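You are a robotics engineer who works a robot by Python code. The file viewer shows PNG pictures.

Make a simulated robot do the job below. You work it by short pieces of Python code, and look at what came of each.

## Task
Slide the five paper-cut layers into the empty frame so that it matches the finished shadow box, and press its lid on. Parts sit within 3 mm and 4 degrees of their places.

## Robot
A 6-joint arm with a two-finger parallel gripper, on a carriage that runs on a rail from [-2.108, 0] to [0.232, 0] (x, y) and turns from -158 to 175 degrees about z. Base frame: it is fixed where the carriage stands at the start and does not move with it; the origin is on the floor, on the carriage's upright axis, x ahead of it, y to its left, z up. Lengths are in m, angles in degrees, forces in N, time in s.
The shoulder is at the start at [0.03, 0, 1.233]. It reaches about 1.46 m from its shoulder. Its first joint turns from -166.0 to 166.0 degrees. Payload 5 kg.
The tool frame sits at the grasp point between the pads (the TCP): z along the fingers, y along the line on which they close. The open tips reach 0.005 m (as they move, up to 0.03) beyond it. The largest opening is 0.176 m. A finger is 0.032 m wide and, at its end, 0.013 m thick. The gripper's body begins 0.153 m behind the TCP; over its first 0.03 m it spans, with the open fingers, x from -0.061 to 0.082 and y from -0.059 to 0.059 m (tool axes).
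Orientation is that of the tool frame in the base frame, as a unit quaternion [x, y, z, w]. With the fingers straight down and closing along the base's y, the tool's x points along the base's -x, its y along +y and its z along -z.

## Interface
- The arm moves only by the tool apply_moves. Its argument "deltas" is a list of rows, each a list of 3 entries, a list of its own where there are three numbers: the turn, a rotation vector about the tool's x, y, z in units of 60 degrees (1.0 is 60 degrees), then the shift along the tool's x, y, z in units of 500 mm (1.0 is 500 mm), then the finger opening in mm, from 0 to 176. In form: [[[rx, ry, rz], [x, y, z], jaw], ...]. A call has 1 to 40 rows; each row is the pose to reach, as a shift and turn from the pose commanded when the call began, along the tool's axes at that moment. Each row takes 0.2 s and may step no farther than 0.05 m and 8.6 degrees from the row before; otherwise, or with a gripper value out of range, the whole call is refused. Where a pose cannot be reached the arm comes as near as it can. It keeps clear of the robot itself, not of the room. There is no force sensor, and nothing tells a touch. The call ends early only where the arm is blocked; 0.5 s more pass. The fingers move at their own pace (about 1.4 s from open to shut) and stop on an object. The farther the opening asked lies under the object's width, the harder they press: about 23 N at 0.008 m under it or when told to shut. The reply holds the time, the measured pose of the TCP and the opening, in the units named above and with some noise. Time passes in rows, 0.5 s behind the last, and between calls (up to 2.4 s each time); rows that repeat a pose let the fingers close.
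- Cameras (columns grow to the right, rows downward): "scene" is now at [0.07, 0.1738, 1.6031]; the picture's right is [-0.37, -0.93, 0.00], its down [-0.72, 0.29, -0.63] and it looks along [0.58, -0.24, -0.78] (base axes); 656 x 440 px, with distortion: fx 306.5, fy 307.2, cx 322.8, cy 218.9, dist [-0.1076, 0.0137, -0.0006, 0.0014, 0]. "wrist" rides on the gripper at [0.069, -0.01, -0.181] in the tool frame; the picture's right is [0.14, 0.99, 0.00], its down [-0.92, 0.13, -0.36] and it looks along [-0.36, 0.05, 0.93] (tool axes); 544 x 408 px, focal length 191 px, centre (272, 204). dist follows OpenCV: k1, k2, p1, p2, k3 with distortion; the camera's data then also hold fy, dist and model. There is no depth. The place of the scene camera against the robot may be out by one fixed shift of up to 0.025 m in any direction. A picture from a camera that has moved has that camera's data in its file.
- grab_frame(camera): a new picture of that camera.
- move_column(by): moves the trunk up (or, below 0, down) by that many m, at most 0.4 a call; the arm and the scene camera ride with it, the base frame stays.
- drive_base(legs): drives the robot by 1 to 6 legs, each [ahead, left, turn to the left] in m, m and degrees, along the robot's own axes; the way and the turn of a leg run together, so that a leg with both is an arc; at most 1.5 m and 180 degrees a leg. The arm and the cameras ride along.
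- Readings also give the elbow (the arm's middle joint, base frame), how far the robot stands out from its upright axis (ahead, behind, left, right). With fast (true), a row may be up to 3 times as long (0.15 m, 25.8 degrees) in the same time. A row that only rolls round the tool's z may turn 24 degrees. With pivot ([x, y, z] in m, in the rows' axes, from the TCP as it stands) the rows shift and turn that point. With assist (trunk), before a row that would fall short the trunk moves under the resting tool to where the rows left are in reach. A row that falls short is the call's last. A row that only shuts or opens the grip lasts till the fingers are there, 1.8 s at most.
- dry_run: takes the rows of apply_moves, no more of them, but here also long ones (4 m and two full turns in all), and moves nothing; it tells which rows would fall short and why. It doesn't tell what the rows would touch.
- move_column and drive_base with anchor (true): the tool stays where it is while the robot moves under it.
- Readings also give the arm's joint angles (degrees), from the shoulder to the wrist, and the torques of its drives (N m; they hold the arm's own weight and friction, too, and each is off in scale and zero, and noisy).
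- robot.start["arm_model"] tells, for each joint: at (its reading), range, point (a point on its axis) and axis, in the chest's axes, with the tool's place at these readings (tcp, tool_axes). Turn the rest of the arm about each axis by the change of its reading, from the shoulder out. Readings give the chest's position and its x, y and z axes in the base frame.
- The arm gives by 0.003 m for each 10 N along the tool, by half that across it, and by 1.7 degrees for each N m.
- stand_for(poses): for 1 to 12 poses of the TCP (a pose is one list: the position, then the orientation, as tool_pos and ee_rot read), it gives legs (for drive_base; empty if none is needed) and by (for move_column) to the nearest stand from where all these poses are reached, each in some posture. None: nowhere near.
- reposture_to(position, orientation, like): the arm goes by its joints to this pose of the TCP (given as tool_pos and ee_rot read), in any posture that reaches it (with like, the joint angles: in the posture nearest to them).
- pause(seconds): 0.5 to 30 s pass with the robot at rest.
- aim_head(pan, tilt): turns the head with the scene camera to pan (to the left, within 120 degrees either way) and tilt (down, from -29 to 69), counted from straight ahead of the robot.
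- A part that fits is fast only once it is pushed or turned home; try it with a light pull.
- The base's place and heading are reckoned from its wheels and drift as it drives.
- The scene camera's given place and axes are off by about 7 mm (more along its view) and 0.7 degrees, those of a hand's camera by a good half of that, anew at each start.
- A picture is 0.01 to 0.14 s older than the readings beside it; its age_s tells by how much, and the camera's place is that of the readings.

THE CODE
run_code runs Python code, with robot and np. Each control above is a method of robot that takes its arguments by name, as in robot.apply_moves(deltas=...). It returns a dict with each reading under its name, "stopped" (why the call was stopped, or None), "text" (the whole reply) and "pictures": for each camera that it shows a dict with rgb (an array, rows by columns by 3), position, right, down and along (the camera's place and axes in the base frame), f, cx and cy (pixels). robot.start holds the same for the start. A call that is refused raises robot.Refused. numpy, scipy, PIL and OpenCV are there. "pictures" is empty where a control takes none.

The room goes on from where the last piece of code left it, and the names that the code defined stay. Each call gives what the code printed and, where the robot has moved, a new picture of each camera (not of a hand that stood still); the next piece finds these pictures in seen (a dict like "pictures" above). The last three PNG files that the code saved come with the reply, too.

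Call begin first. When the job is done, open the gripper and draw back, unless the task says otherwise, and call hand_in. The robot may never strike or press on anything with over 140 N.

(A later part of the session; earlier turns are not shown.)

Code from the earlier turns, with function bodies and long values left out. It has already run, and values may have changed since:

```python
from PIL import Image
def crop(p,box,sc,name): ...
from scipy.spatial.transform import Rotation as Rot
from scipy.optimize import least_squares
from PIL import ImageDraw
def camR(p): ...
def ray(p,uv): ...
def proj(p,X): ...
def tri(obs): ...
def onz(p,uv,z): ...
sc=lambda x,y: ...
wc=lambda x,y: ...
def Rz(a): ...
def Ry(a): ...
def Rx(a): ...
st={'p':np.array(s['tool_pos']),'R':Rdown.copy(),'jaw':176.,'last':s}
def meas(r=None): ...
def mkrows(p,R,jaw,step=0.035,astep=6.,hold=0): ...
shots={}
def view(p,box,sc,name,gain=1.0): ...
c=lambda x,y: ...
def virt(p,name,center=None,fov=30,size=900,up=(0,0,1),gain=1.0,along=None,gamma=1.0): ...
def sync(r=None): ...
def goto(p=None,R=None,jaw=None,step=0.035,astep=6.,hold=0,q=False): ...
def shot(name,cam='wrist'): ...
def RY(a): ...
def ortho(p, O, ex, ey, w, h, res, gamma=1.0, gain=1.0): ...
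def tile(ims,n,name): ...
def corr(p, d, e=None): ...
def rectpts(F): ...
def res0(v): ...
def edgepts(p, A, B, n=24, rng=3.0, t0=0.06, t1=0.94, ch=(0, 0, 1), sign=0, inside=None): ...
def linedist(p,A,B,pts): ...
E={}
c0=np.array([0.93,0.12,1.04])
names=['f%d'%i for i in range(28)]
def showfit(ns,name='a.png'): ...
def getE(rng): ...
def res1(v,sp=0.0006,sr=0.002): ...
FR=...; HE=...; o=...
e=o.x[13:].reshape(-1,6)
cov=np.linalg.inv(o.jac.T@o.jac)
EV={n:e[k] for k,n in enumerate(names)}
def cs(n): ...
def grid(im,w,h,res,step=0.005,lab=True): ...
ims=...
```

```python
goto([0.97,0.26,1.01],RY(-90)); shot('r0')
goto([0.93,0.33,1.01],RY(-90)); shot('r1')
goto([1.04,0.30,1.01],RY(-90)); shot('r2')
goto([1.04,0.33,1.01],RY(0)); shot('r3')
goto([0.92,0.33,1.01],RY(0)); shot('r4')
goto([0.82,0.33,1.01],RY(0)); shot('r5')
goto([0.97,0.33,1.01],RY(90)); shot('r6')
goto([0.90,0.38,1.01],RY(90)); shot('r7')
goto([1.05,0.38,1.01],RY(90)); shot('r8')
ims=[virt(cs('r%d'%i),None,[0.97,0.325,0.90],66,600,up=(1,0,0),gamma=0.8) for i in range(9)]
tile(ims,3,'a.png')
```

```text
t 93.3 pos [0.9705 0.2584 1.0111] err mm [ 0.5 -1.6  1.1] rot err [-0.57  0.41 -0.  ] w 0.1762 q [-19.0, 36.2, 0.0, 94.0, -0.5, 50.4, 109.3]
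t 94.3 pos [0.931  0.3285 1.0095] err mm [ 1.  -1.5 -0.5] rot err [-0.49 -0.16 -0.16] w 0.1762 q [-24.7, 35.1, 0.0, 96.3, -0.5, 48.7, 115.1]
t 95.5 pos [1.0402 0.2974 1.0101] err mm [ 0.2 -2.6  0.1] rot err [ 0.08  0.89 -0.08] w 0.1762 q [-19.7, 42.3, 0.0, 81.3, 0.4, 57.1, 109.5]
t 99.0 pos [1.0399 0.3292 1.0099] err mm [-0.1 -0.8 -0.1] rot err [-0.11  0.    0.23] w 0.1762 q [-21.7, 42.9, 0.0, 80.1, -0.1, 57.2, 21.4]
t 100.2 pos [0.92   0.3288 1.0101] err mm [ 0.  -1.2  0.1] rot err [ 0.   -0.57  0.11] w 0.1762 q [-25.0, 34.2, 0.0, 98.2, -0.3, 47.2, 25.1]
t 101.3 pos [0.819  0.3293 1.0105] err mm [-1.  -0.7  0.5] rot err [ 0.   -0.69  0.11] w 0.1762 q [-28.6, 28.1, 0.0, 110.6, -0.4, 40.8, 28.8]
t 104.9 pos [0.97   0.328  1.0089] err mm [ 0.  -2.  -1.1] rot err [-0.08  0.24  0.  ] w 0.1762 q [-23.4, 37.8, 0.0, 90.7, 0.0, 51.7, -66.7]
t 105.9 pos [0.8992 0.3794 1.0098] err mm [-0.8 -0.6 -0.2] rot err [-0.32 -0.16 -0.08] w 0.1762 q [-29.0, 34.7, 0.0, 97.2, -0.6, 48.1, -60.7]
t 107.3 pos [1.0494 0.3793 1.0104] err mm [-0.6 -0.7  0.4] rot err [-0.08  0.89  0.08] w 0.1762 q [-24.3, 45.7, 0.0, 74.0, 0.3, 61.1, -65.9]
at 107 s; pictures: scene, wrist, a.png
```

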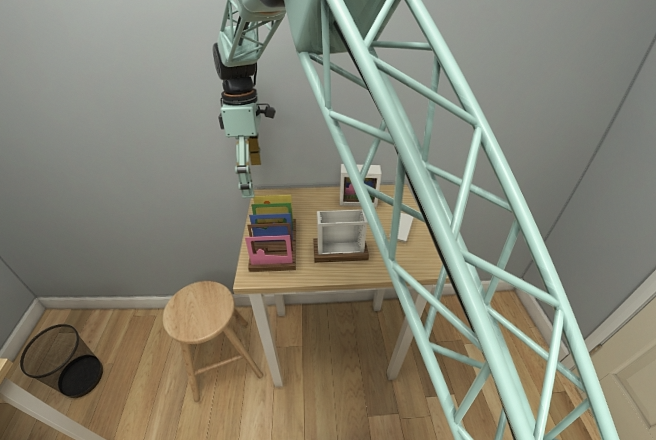

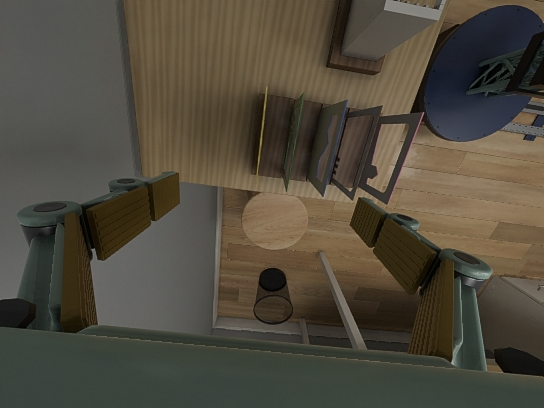

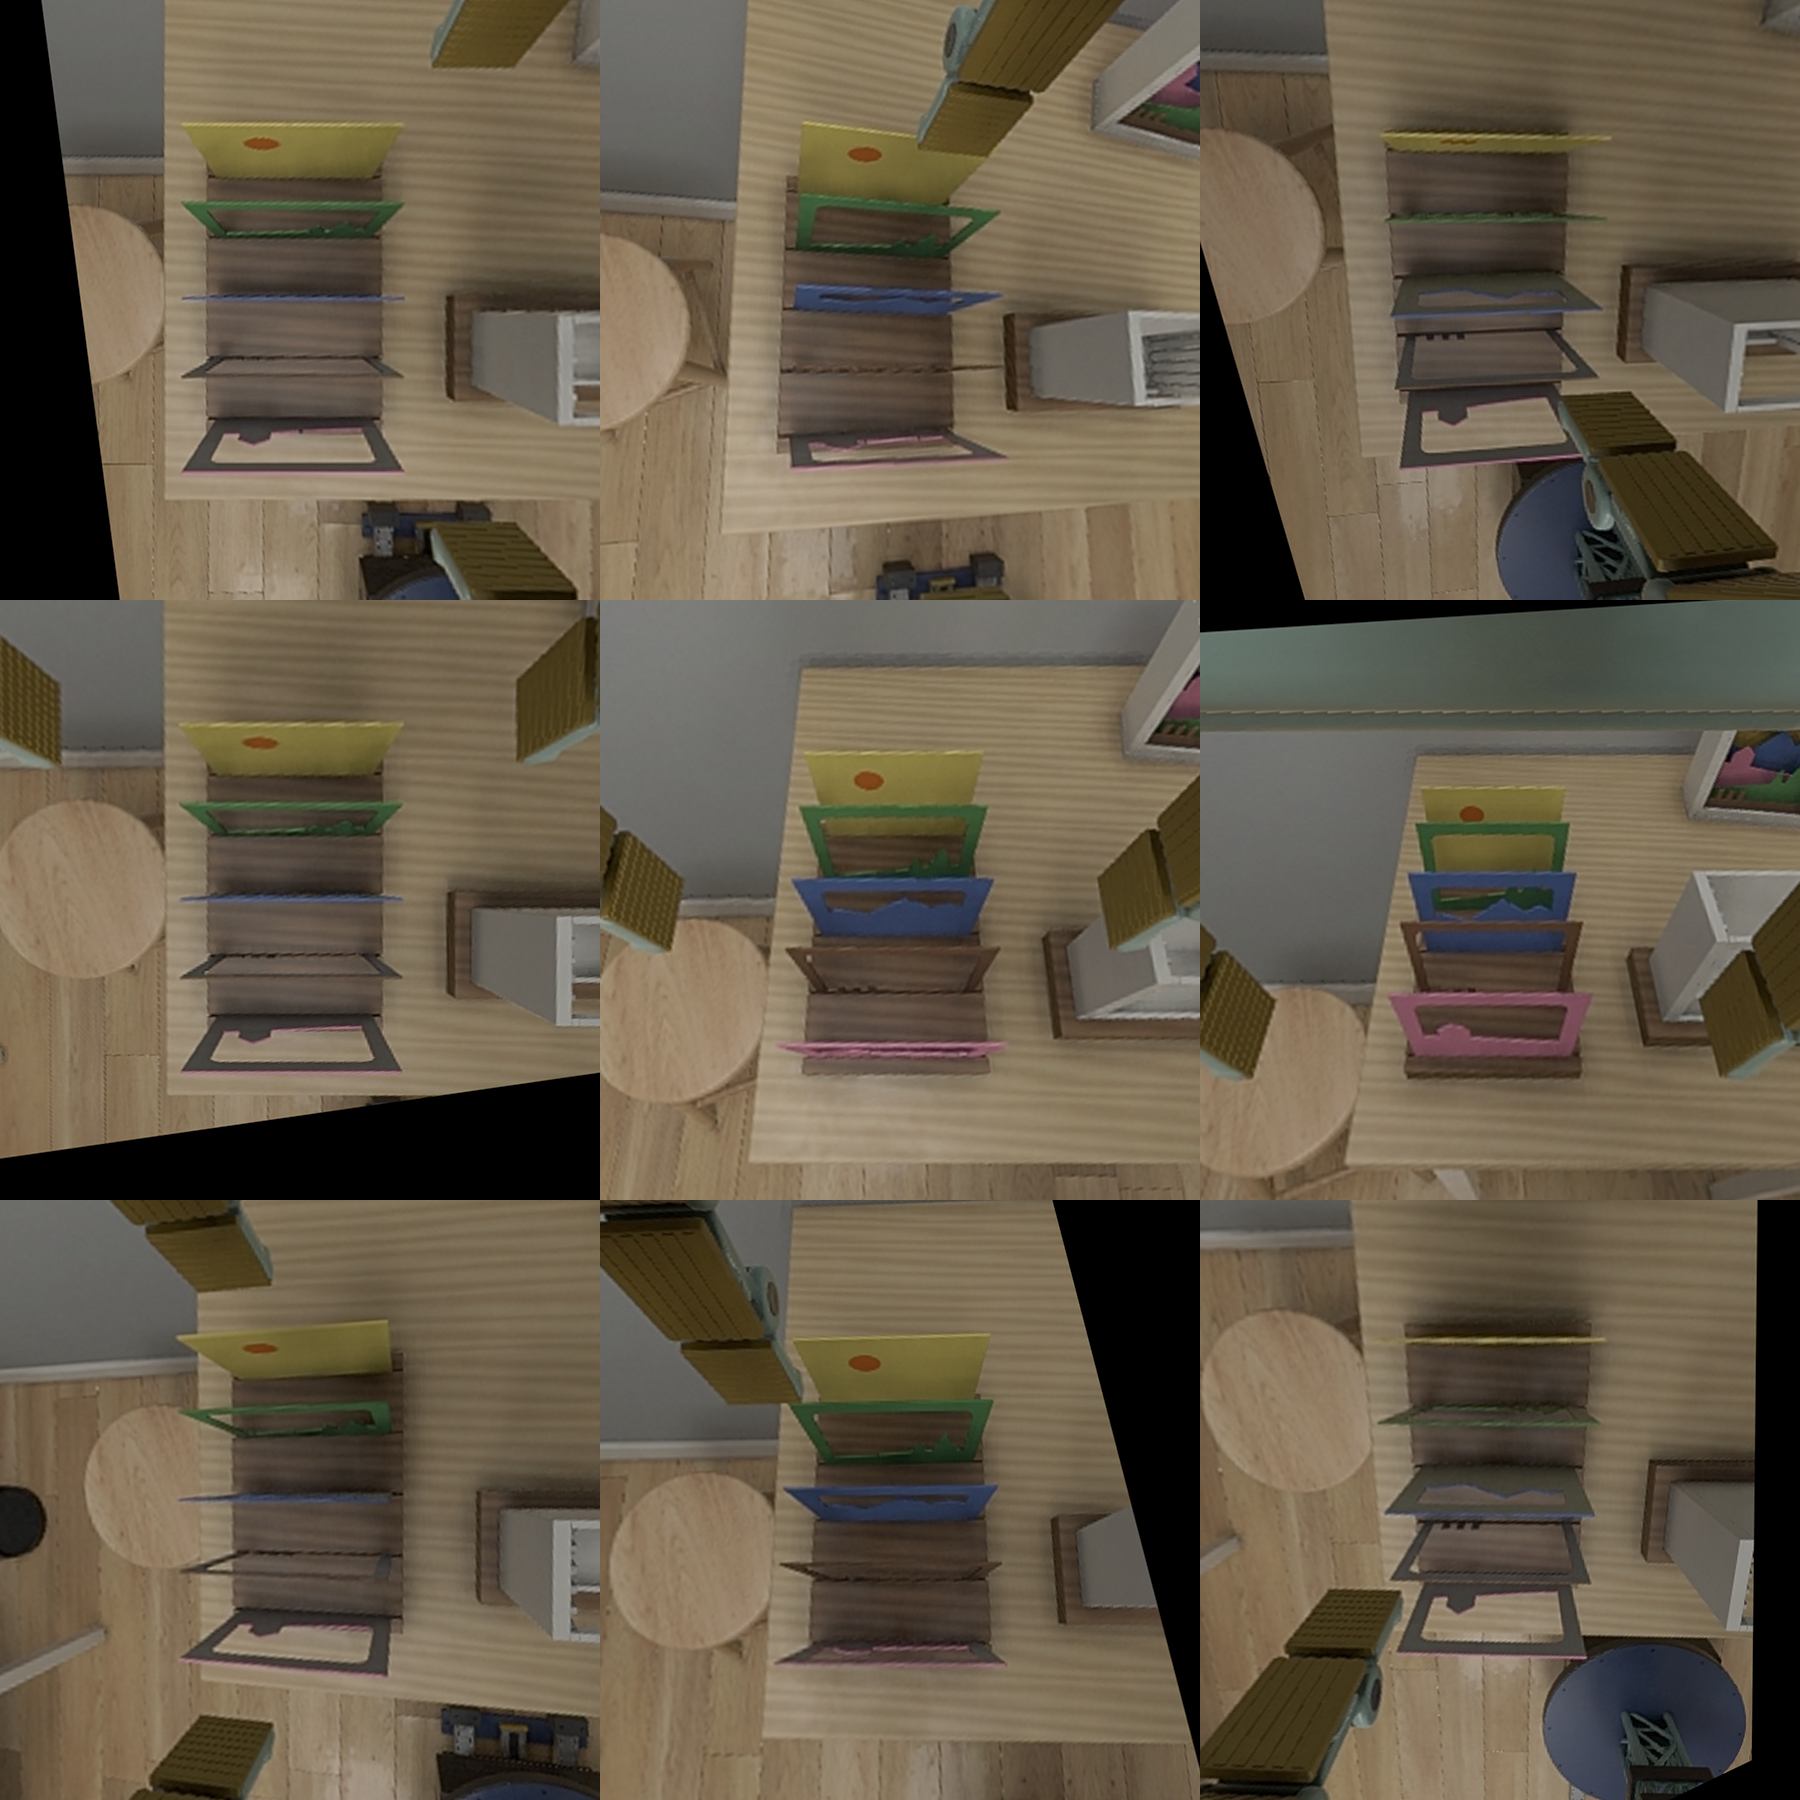

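```python
def v2p(p,uv,center,fov,size,up=(1,0,0),along=None):
    o=np.array(p['position']); a=np.array(center)-o if along is None else np.array(along,float); a=a/np.linalg.norm(a)
    r=np.cross(a,up); r/=np.linalg.norm(r); d=np.cross(a,r); f=size/2/np.tan(np.radians(fov/2))
    return proj(p,o+a+(uv[0]%size-size/2)/f*r+(uv[1]%size-size/2)/f*d)[0]
pts={'yellowL':{0:(182,124),1:(803,123),3:(180,723),4:(804,753),5:(1421,788),6:(177,1336),7:(793,1337)},
'yellowR':{0:(404,125),2:(1612,138),3:(403,723),4:(983,753),5:(1565,789),6:(389,1321),7:(991,1334),8:(1606,1339)},
'greenL':{0:(182,203),1:(801,195),3:(180,803),4:(799,806),5:(1416,824),6:(179,1413),7:(790,1404),8:(1378,1422)},
'greenR':{0:(404,203),1:(1001,212),2:(1608,218),3:(403,803),4:(988,806),5:(1569,824),6:(389,1403),7:(994,1401)},
'blueL':{0:(182,298),1:(797,286),2:(1391,316),3:(180,899),4:(791,880),5:(1408,873),6:(180,1500),7:(785,1488),8:(1385,1513)},
'blueR':{0:(404,298),1:(1003,295),2:(1602,309),3:(403,898),4:(994,879),5:(1576,873),7:(998,1485),8:(1595,1516)},
'brownL':{0:(182,376),2:(1395,388),3:(180,977),4:(786,948),5:(1400,923),6:(181,1571),7:(781,1564),8:(1391,1580)},
'brownR':{0:(404,376),2:(1599,377),3:(403,977),4:(1000,947),5:(1583,922),7:(1002,1563),8:(1590,1583)},
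'pinkL':{0:(182,471),1:(791,466),2:(1400,467),3:(181,1072),4:(778,1045),5:(1389,995),6:(181,1661),7:(776,1663),8:(1397,1652)},
'pinkR':{0:(404,471),1:(1007,457),3:(402,1072),4:(1006,1044),5:(1593,993),6:(388,1674),7:(1007,1664),8:(1585,1657)},
'rackFL':{4:(802,1073),5:(1405,1072)},'rackFR':{4:(990,1073),5:(1581,1072)},
'tableFL':{0:(166,498),1:(722,532),3:(169,1093),4:(749,1161),6:(202,1679),7:(763,1737)},
'yellowBR':{0:(375,178),3:(374,775),7:(976,1398)},
'pinkBL':{0:(213,418),3:(212,1015),5:(1413,1057),8:(1420,1584),2:(1411,390)},
}
LP={}
for k,v in pts.items():
    X,er=tri([(cs('r%d'%i),v2p(cs('r%d'%i),uv,[0.97,0.325,0.90],66,600)) for i,uv in v.items()]); LP[k]=X; print(k,X,np.round(er,1))
```

```text
yellowL [1.0677 0.3913 0.9307] [0.6 0.8 0.4 0.5 0.7 1.4 0.6]
yellowR [1.0675 0.2681 0.9297] [0.8 1.1 0.4 0.4 1.  1.2 0.6 0.7]
greenL [1.0236 0.3912 0.9305] [0.6 0.8 0.5 0.4 0.5 1.2 0.7 1. ]
greenR [1.0233 0.2681 0.931 ] [0.7 0.6 0.4 0.5 0.3 1.3 0.8 0.5]
blueL [0.9707 0.391  0.9318] [0.8 0.2 0.7 0.4 0.2 0.4 0.5 0.6 0.8]
blueR [0.9708 0.2684 0.9319] [0.6 0.3 0.5 0.9 0.3 1.  0.3 0.2]
brownL [0.9275 0.3909 0.9315] [0.8 0.5 0.6 0.6 0.6 0.4 0.6 0.5]
brownR [0.9276 0.2683 0.932 ] [0.5 0.2 0.6 0.5 0.8 0.5 0.6]
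pinkL [0.8749 0.3906 0.9314] [0.7 1.  1.1 0.5 0.9 0.6 1.4 0.6 0.5]
pinkR [0.8753 0.2687 0.9323] [0.8 0.4 0.4 0.4 0.4 0.3 0.8 0.5]
rackFL [0.8637 0.3992 0.8179] [0.2 0.2]
rackFR [0.8636 0.2602 0.8184] [1.1 1. ]
tableFL [0.8036 0.4376 0.7967] [0.2 0.7 0.3 0.3 0.3 0.4]
yellowBR [1.0567 0.2715 0.8614] [0.3 1.2 2. ]
pinkBL [0.8756 0.3934 0.8257] [1.8 2.  1.3 3.5 3.8]
at 107 s; pictures: none, as the robot has not moved
```

```python
# my tracked pose carries a small constant offset from one noisy reading: remove it
d=np.array([shots[n]['tp']-shots[n]['cp'] for n in shots if 'cp' in shots[n] and not n.startswith('f7_')]); print(d.mean(0)*1000,d.std(0)*1000)
tc=np.array([shots[n]['cR'].T@(shots[n]['position']-shots[n]['cp']-d.mean(0)) for n in shots if 'cp' in shots[n]]); print(tc.mean(0)*1000,tc.std(0)*1000)
tc=np.array([shots[n]['tR'].T@(shots[n]['position']-shots[n]['tp']) for n in shots if 'cp' in shots[n]]); print(tc.mean(0)*1000,tc.std(0)*1000)
Rtc=Rot.from_matrix([shots[n]['tR'].T@camR(shots[n]) for n in shots if 'cp' in shots[n]]).mean().as_matrix(); ttc=tc.mean(0)
print('cam in tool',ttc+Rtc@HE[:3])
st['p']=st['p']+d.mean(0)
goto([0.93,0.25,1.06],RY(0))
goto([0.93,0.25,1.06],RY(-90),jaw=40)
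goto([0.83,0.25,1.06])
for i in range(3): goto(hold=3)
goto([0.93,0.25,1.06])
for i in range(3): goto(hold=3)
shot('g40'); shot('g40s','scene')
goto(jaw=0,hold=3); shot('g0'); shot('g0s','scene')
tile([np.array(Image.fromarray(shots[n]['rgb']).crop((160,100,400,340)).resize((840,840),Image.BICUBIC)) for n in('g40','g0')],2,'a.png')
```

```text
[ 0.0459 -1.1405 -0.3973] [0.7266 0.6598 0.8544]
[  68.4603   -9.4326 -181.7811] [1.1172 1.2288 0.6555]
[  68.5016   -9.6438 -181.7747] [0.9288 0.8819 0.9476]
cam in tool [ 0.0652 -0.0056 -0.1772]
t 110.8 pos [0.9308 0.2489 1.0593] err mm [ 0.8 -1.1 -0.7] rot err [ 0.34  0.11 -0.23] w 0.1762 q [-19.1, 30.5, 0.0, 98.4, 0.5, 51.1, 19.0]
t 114.2 pos [0.9303 0.25   1.0596] err mm [ 0.3  0.  -0.4] rot err [ 0.08  0.08 -0.16] w 0.0395 q [-19.2, 30.4, 0.0, 98.3, 0.2, 51.3, 109.2]
t 115.2 pos [0.8297 0.2504 1.0602] err mm [-0.3  0.4  0.2] rot err [ 0.16 -0.65 -0.  ] w 0.0395 q [-22.1, 23.5, 0.0, 111.4, -0.2, 44.5, 112.2]
t 116.0 pos [0.8307 0.2506 1.0599] err mm [ 0.7  0.6 -0.1] rot err [-0.    0.16 -0.  ] w 0.0395 q [-21.9, 23.8, 0.0, 110.8, 0.2, 45.4, 111.7]
t 116.9 pos [0.8307 0.2506 1.0599] err mm [ 0.7  0.6 -0.1] rot err [-0.    0.16 -0.  ] w 0.0395 q [-21.9, 23.8, 0.0, 110.8, 0.2, 45.4, 111.7]
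t 117.8 pos [0.8308 0.2506 1.0599] err mm [ 0.8  0.6 -0.1] rot err [-0.    0.16 -0.  ] w 0.0395 q [-21.9, 23.8, 0.0, 110.8, 0.2, 45.4, 111.7]
t 118.9 pos [0.9296 0.2503 1.0608] err mm [-0.4  0.3  0.8] rot err [ 0.08  0.73 -0.08] w 0.0395 q [-19.0, 30.8, 0.0, 97.6, 0.4, 52.3, 108.7]
t 119.7 pos [0.9306 0.2494 1.0595] err mm [ 0.6 -0.6 -0.5] rot err [ 0.24  0.08 -0.  ] w 0.0395 q [-19.1, 30.4, 0.0, 98.3, 0.2, 51.3, 109.0]
t 120.6 pos [0.9307 0.2494 1.0595] err mm [ 0.7 -0.6 -0.5] rot err [ 0.24  0.08 -0.  ] w 0.0395 q [-19.1, 30.4, 0.0, 98.3, 0.2, 51.3, 109.0]
t 121.5 pos [0.9306 0.2494 1.0595] err mm [ 0.6 -0.6 -0.5] rot err [ 0.24  0.08 -0.  ] w 0.0395 q [-19.1, 30.4, 0.0, 98.3, 0.2, 51.3, 109.0]
t 123.1 pos [0.9307 0.2494 1.0595] err mm [ 0.7 -0.6 -0.5] rot err [ 0.24  0.08 -0.  ] w 0.0004 q [-19.1, 30.4, 0.0, 98.3, 0.2, 51.3, 109.0]
at 123 s; pictures: scene, wrist, a.png
```

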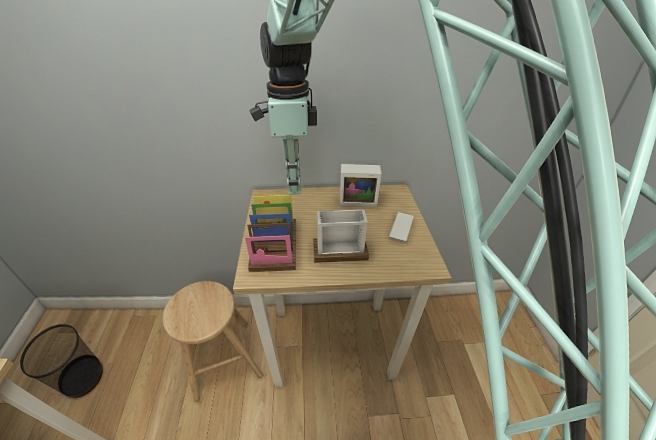

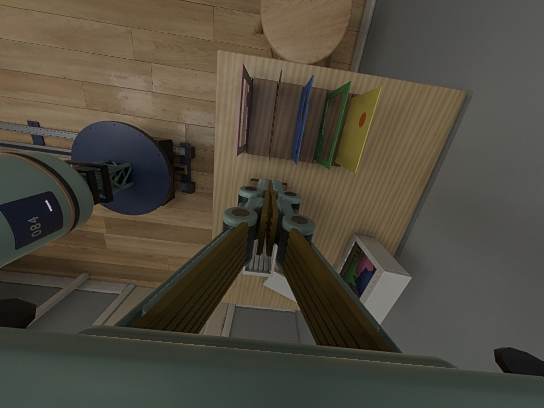

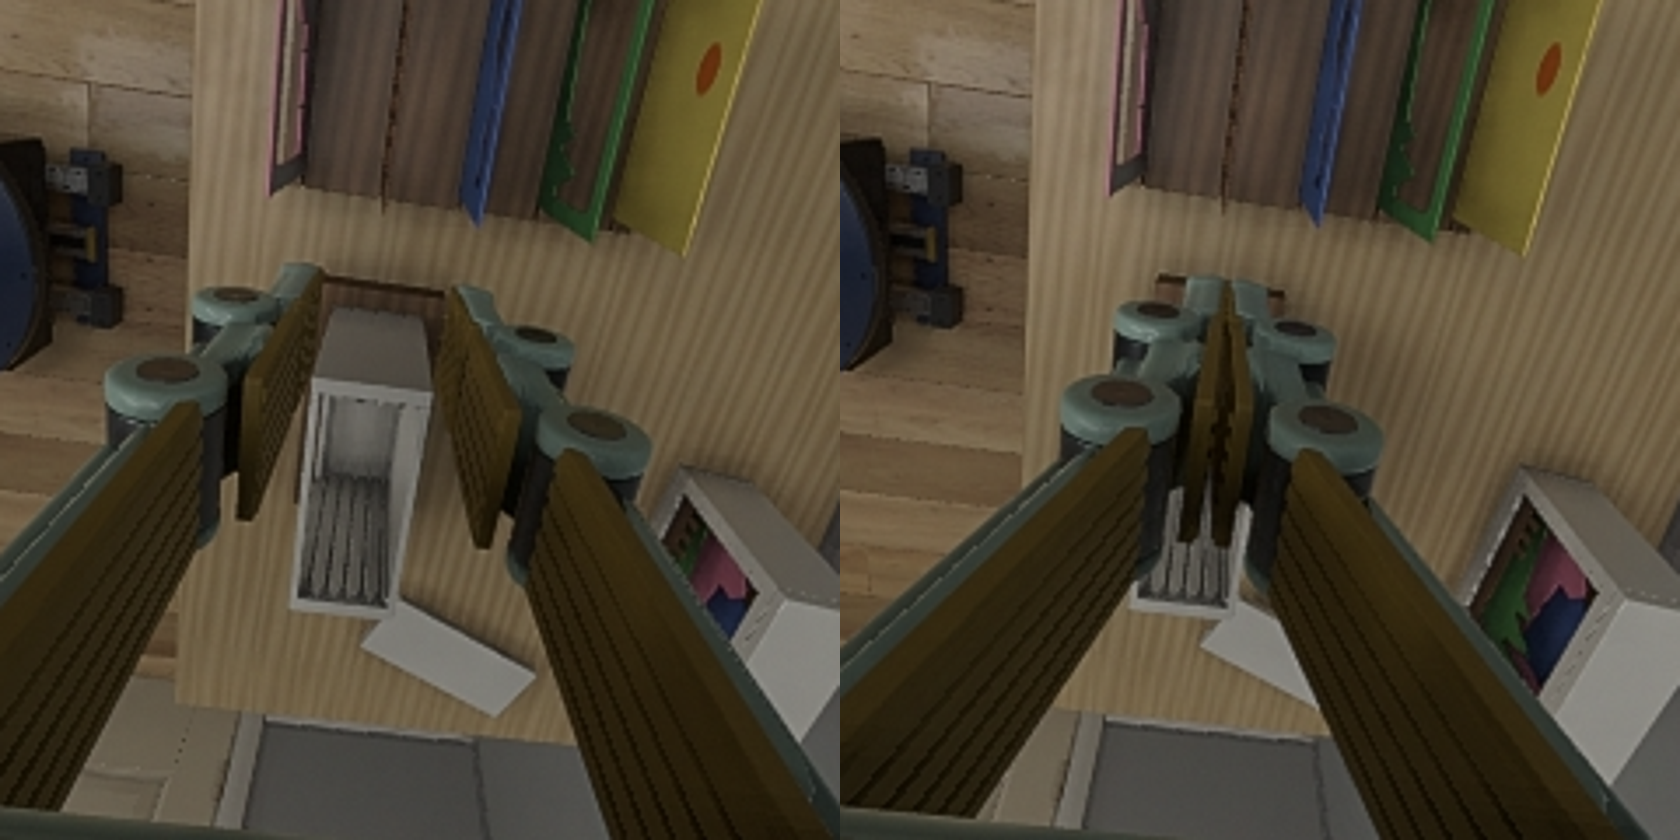

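```python
TC=ttc+Rtc@HE[:3]; RC=Rtc@Rot.from_rotvec(HE[3:]).as_matrix()
def toolcam(p):
    q=dict(p); q['position']=TC; q['right'],q['down'],q['along']=RC.T; return q
def onplane(p,uv,ax,val):
    o,d=ray(p,uv);return o+d*(val-o[ax])/d[ax]
T=toolcam(shots['g40'])
for uv,y in(((251.0,176.2),-0.01975),((288.1,181.6),0.01975)):
    print(onplane(T,uv,1,y),onplane(T,uv,0,0.016))
print(onplane(T,(270.4,179.5),0,0.016))
w=lambda x,y:(140+x/5-.5,150+y/5-.5)
for uv,y in((w(193,115),-0.088),(w(199,268),-0.088),(w(48,166),-0.088),(w(76,352),-0.088),(w(1092,240),0.088),(w(1053,372),0.088),(w(1205,320),0.088),(w(1152,487),0.088)):
    print(onplane(T,uv,1,y))
for j in (20,30,60,80,100,140):
    goto(jaw=j,hold=2,q=True); shot('g%d'%j); print(j,st['last']['gripper_width'])
ims=[grid(ortho(toolcam(shots['g%d'%j]),[0,sg*shots['g%d'%j]['w']/2,0],(1,0,0),(0,0,1),0.06,0.1,0.0002,0.7),0.06,0.1,0.0002) for sg in(1,-1) for j in(40,60,80,100,140)]
tile(ims,5,'a.png')
```

```text
[ 0.0202 -0.0198  0.0065] [ 0.016  -0.0211  0.0235]
[0.0146 0.0198 0.0281] [0.016  0.019  0.0223]
[ 0.016  -0.0001  0.0208]
[ 0.0152 -0.088   0.0019]
[-0.0162 -0.088   0.002 ]
[ 0.0175 -0.088  -0.0436]
[-0.0138 -0.088  -0.0409]
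[0.0148 0.088  0.0019]
[-0.0142  0.088   0.0004]
[ 0.016   0.088  -0.0397]
[-0.0136  0.088  -0.0422]
20 0.0199
30 0.0301
60 0.0596
80 0.0797
100 0.0995
140 0.1397
at 131 s; pictures: scene, wrist, a.png
```

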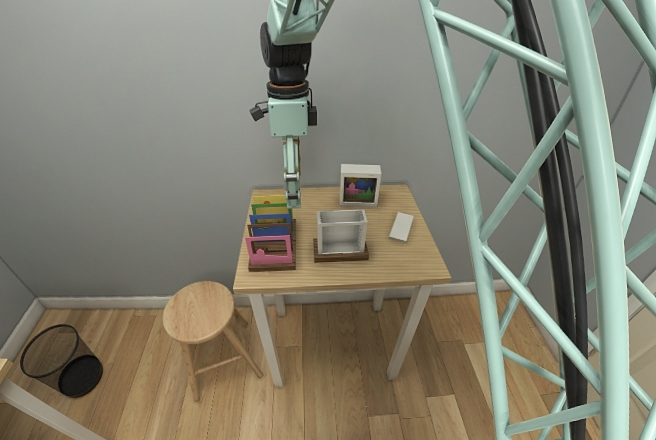

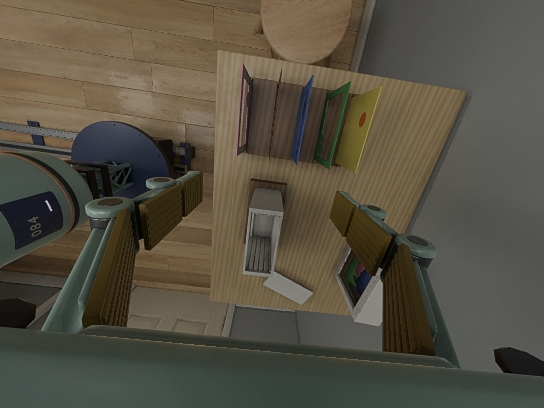

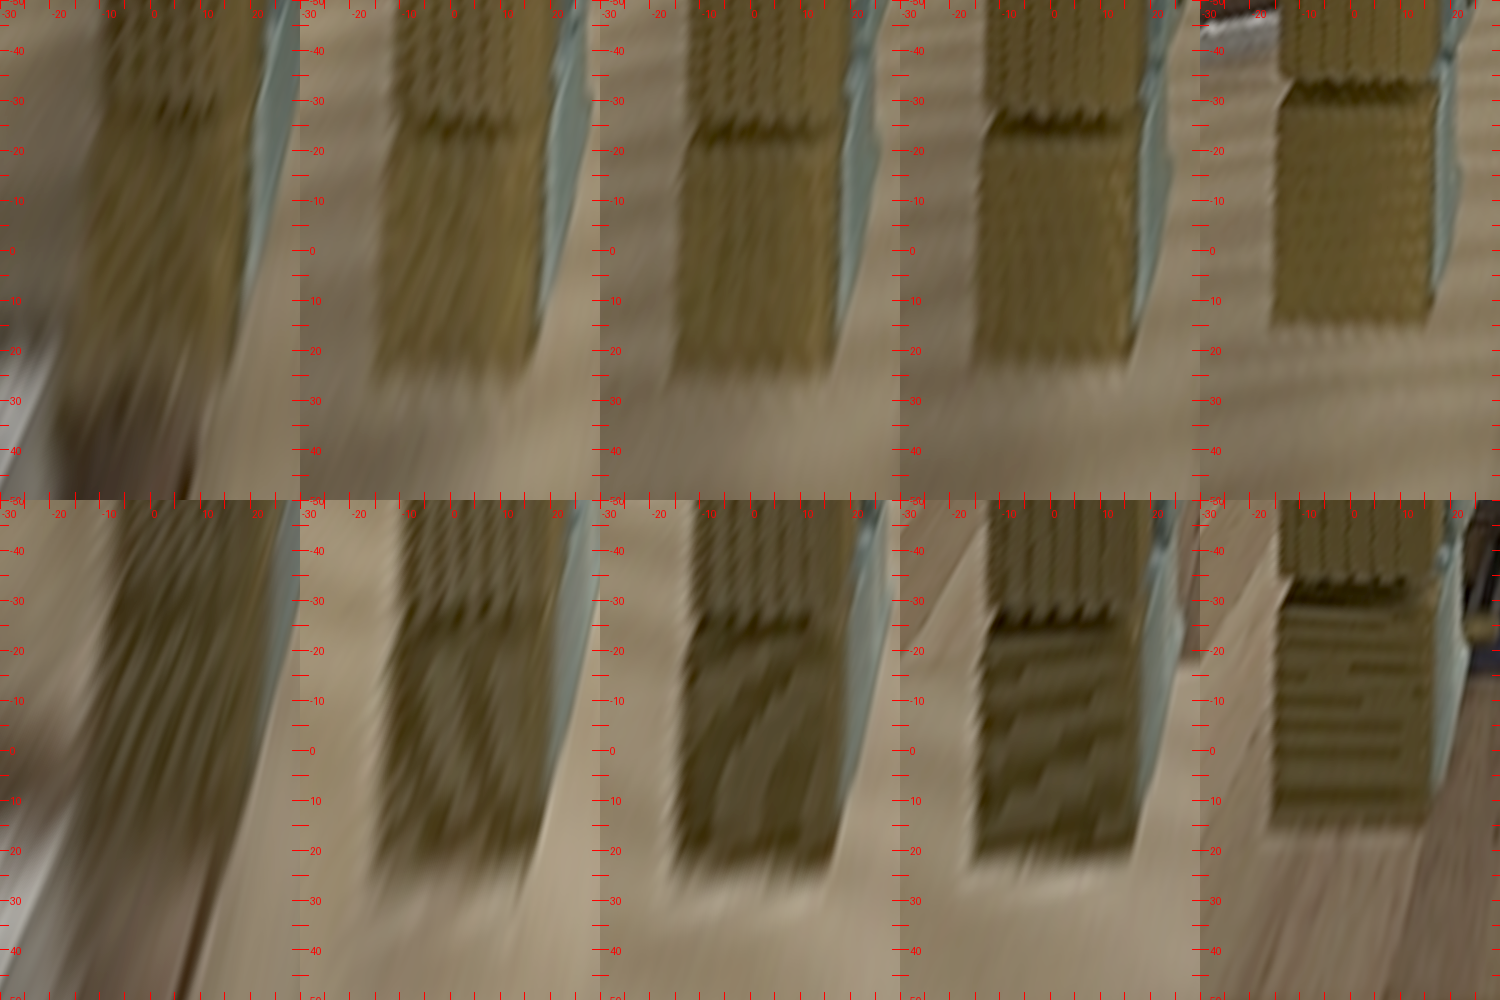

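```python
ims=[grid(ortho(cs(n),[0.973,0.3296,0.818],(0,-1,0),(-1,0,0),0.17,0.24,0.0003,0.8),0.17,0.24,0.0003) for n in('r0','r3','r6')]
tile(ims,3,'a.png')
LX={'yellow':1.0676,'green':1.0235,'blue':0.9708,'brown':0.9275,'pink':0.8751}
SX={'yellow':1.069,'green':1.021,'blue':0.973,'brown':0.925,'pink':0.877}
ims=[]
for c,n in(('yellow','r4'),('green','r4'),('blue','r4'),('brown','r8'),('pink','r8'),('pink','r5')):
    ey=np.array([SX[c]-LX[c],0,-0.113]); ey/=np.linalg.norm(ey)
    ims.append(grid(ortho(cs(n),np.array([LX[c],0.3296,0.9313])+ey*0.06,(0,-1,0),ey,0.15,0.15,0.00025,0.8),0.15,0.15,0.00025))
tile(ims,3,'b.png')
```

```text
at 131 s; pictures: a.png, b.png
```

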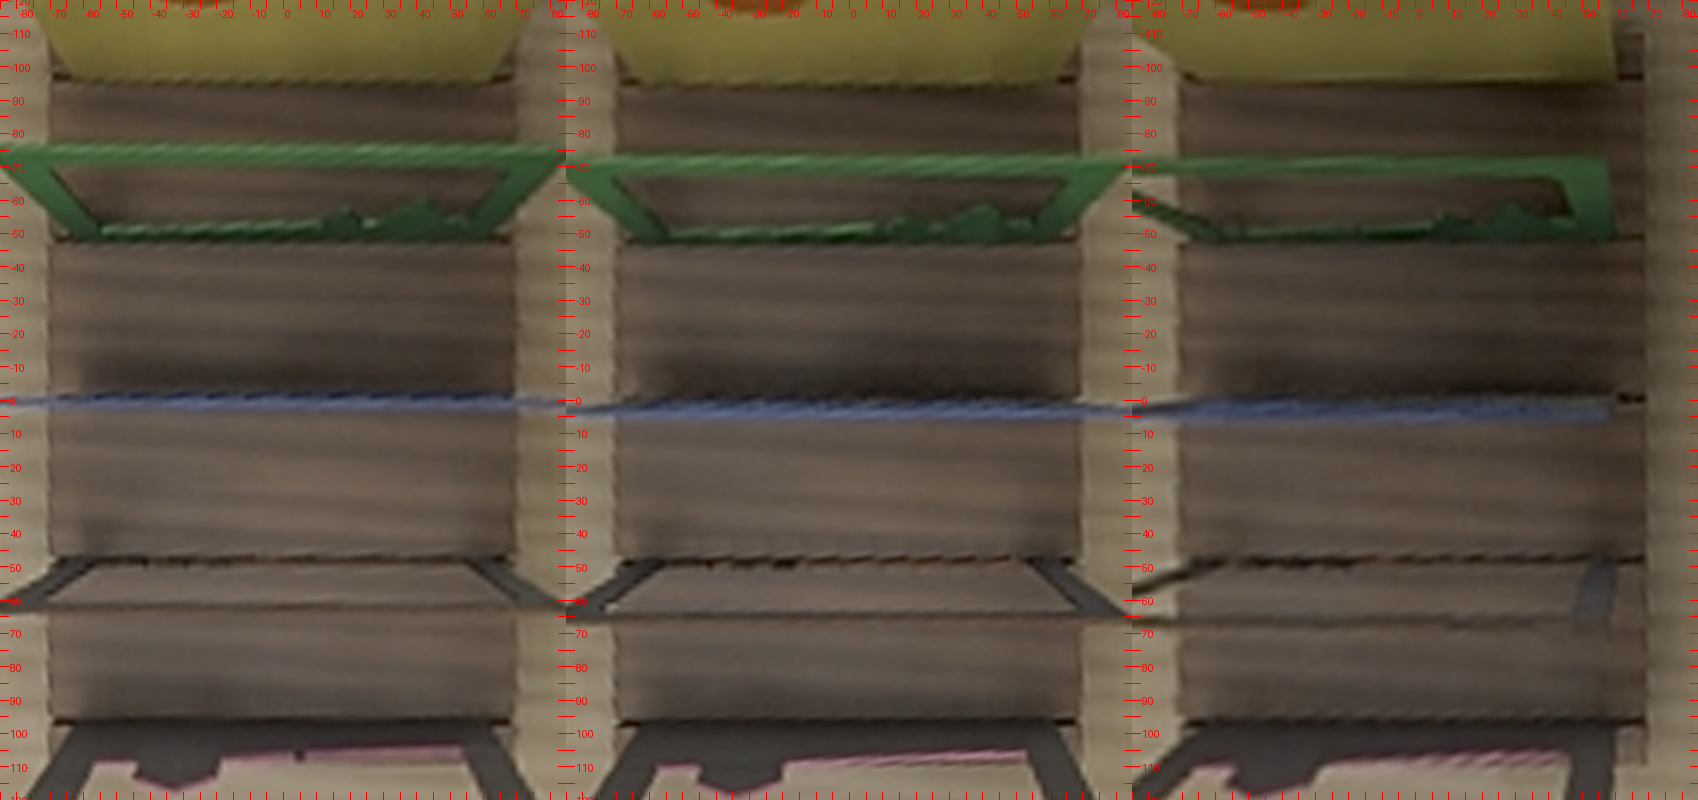

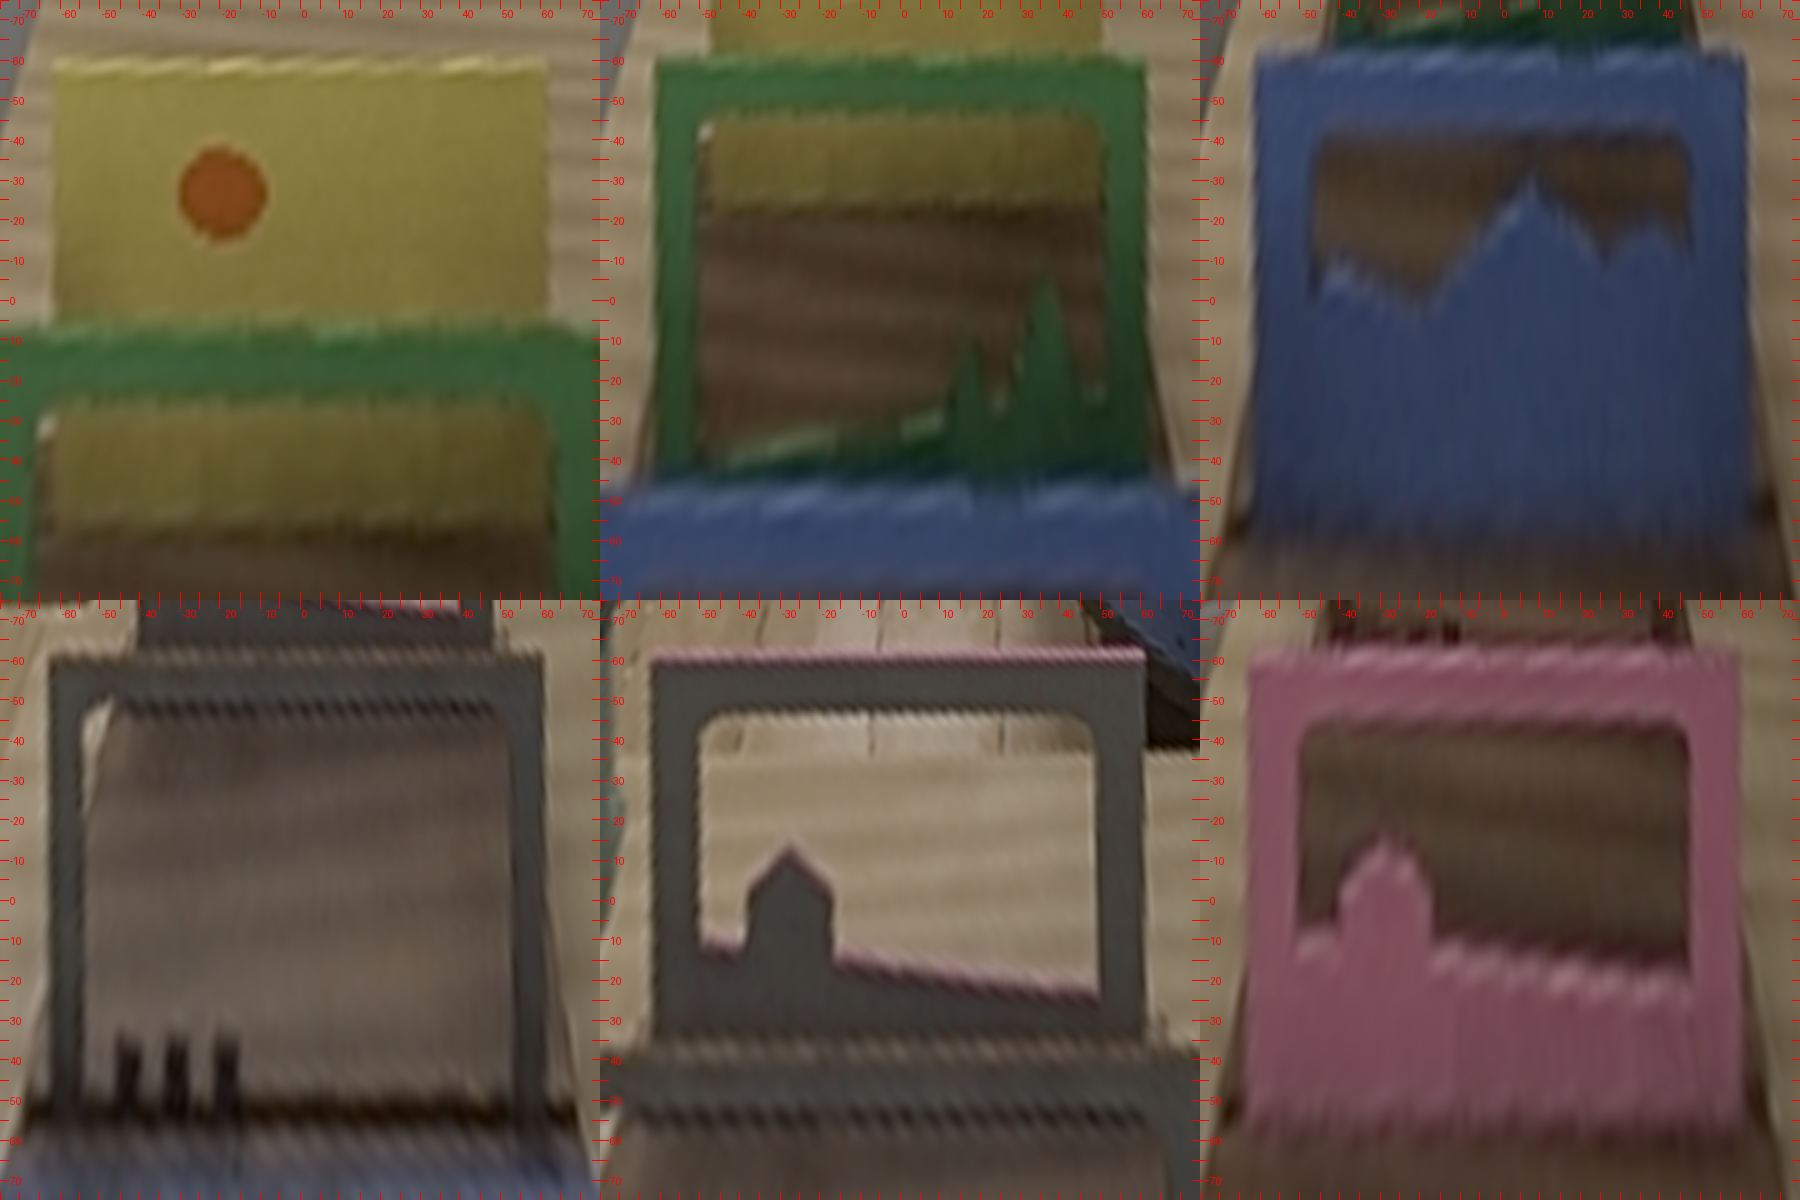

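```python
RG=RY(-90)
def both(n): shot(n); shot(n+'s','scene'); return shots[n]
def zoomw(n,name='a.png',box=(222,90,342,240),sc=7,g=0.75):
    a=(255*(shots[n]['rgb']/255.)**g).astype(np.uint8); im=Image.fromarray(a).crop(box); im=im.resize((im.width*sc,im.height*sc),Image.BICUBIC)
    if name: im.save(name)
    return np.array(im)
goto([1.0686,0.3296,1.0],RG,jaw=24,hold=3)
goto([1.0686,0.3296,0.962],hold=3); both('y0')
print(cs('y0')['position'])
im=grid(ortho(cs('y0'),[1.0686,0.3296,0.9313],(0,-1,0),(-1,0,0),0.17,0.12,0.00015,0.8),0.17,0.12,0.00015); Image.fromarray(im).save('a.png')
```

```text
t 132.3 pos [1.0688 0.33   1.0008] err mm [0.2 0.4 0.8] rot err [ 0.08  0.08 -0.16] w 0.0239 q [-21.1, 45.6, 0.0, 75.5, 0.1, 59.0, 111.0]
t 133.4 pos [1.0678 0.3298 0.9624] err mm [-0.8  0.2  0.4] rot err [ 0.24  0.08 -0.16] w 0.0239 q [-21.1, 47.2, 0.0, 77.3, 0.1, 55.6, 111.0]
[1.0642 0.3945 1.1396]
at 133 s; pictures: scene, wrist, a.png
```

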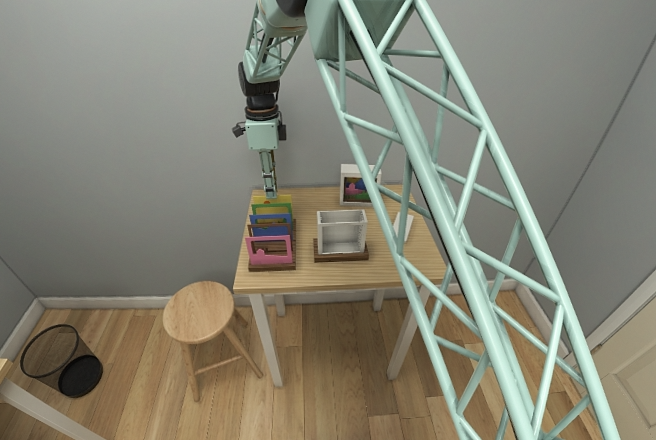

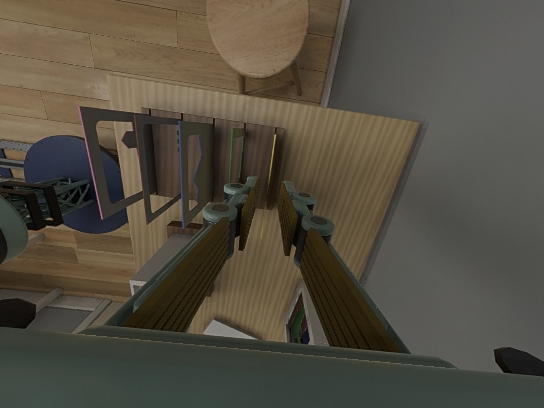

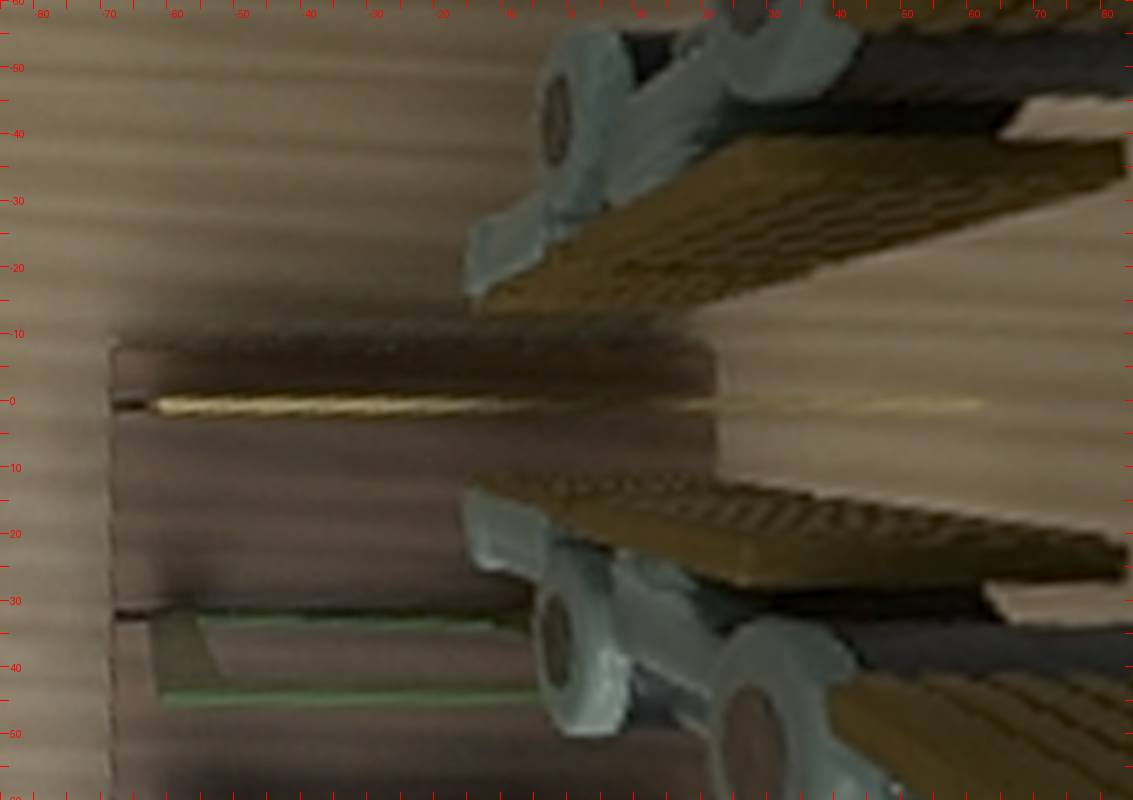

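```python
goto([1.0686,0.3296,0.934],step=0.015,hold=3); both('y1')
goto(jaw=10,hold=1,q=True)
goto(jaw=0,hold=3); both('y2'); print(st['last']['joint torques'])
def topv(n,O,w=0.17,h=0.06,res=0.00015,g=0.8): return grid(ortho(cs(n),O,(0,-1,0),(-1,0,0),w,h,res,g),w,h,res)
tile([topv(n,[1.0686,0.3296,0.9313]) for n in('y1','y2')],1,'a.png')
```

```text
t 134.5 pos [1.0677 0.3289 0.9343] err mm [-0.9 -0.7  0.3] rot err [ 0.24  0.08 -0.16] w 0.0239 q [-21.1, 48.5, 0.0, 78.3, 0.1, 53.3, 111.0]
t 136.7 pos [1.0678 0.329  0.9343] err mm [-0.8 -0.6  0.3] rot err [ 0.24  0.08 -0.16] w 0.0014 q [-21.1, 48.5, 0.0, 78.3, 0.1, 53.3, 111.0]
[3.49, -71.9, -5.83, -20.91, 0.02, 0.31, -0.39]
at 137 s; pictures: scene, wrist, a.png
```

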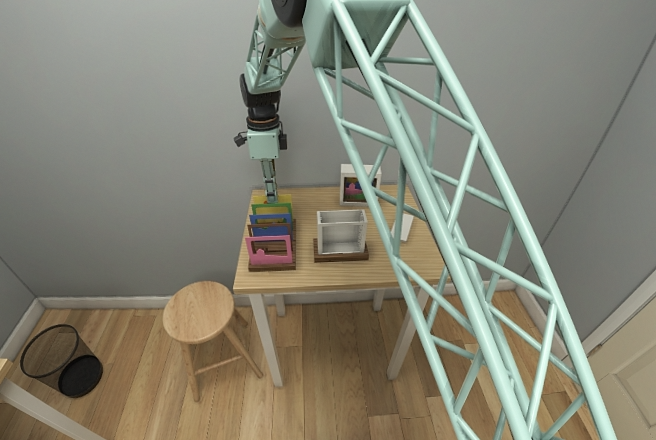

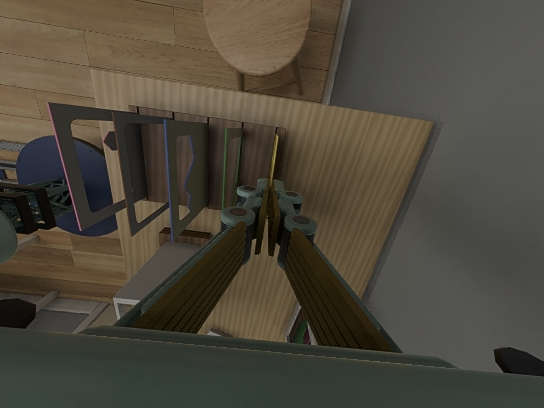

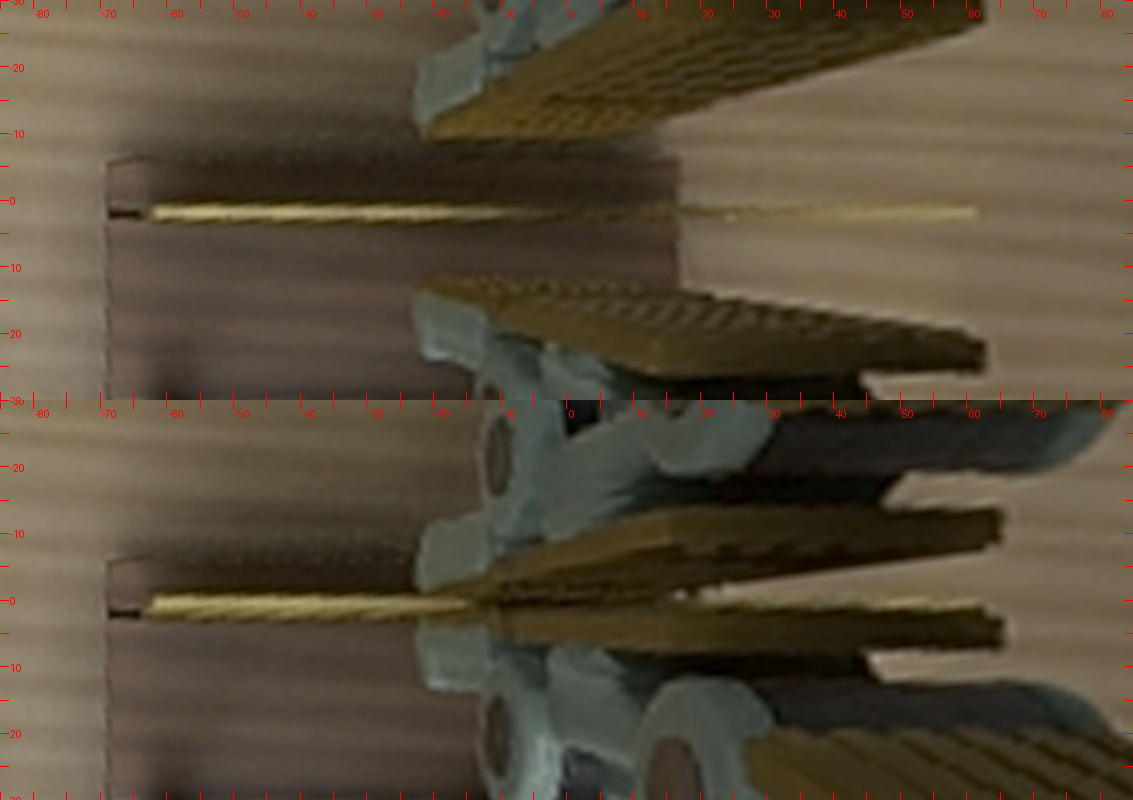

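```python
goto([1.0686,0.3296,0.96],step=0.008,hold=1); both('y3')
goto([1.0686,0.3296,1.10],step=0.025,hold=2); both('y4')
goto([0.9528,0.1203,1.10],step=0.025,hold=4); both('y5')
def zooms(n,name='b.png',box=(290,130,400,280),sc=7,g=0.8):
    a=(255*(shots[n+'s']['rgb']/255.)**g).astype(np.uint8); im=Image.fromarray(a).crop(box); im=im.resize((im.width*sc,im.height*sc),Image.BICUBIC)
    if name: im.save(name)
    return np.array(im)
zooms('y5')
tile([zoomw(n,None,(245,100,315,200),8) for n in('y2','y4','y5')],3,'a.png')
```

```text
t 138.0 pos [1.0686 0.3288 0.9591] err mm [ 0.  -0.8 -0.9] rot err [ 0.24  0.08 -0.16] w 0.0014 q [-21.0, 47.2, 0.0, 77.4, 0.1, 55.4, 111.0]
t 139.7 pos [1.0685 0.3287 1.1011] err mm [-0.1 -0.9  1.1] rot err [ 0.08  0.08 -0.16] w 0.0014 q [-21.0, 41.9, 0.0, 70.1, 0.1, 68.1, 111.0]
t 143.0 pos [0.9527 0.1214 1.0999] err mm [-0.1  1.1 -0.1] rot err [ 0.08  0.08 -0.16] w 0.0014 q [-9.3, 27.9, 0.0, 97.4, 0.1, 54.8, 99.3]
at 143 s; pictures: scene, wrist, b.png, a.png
```

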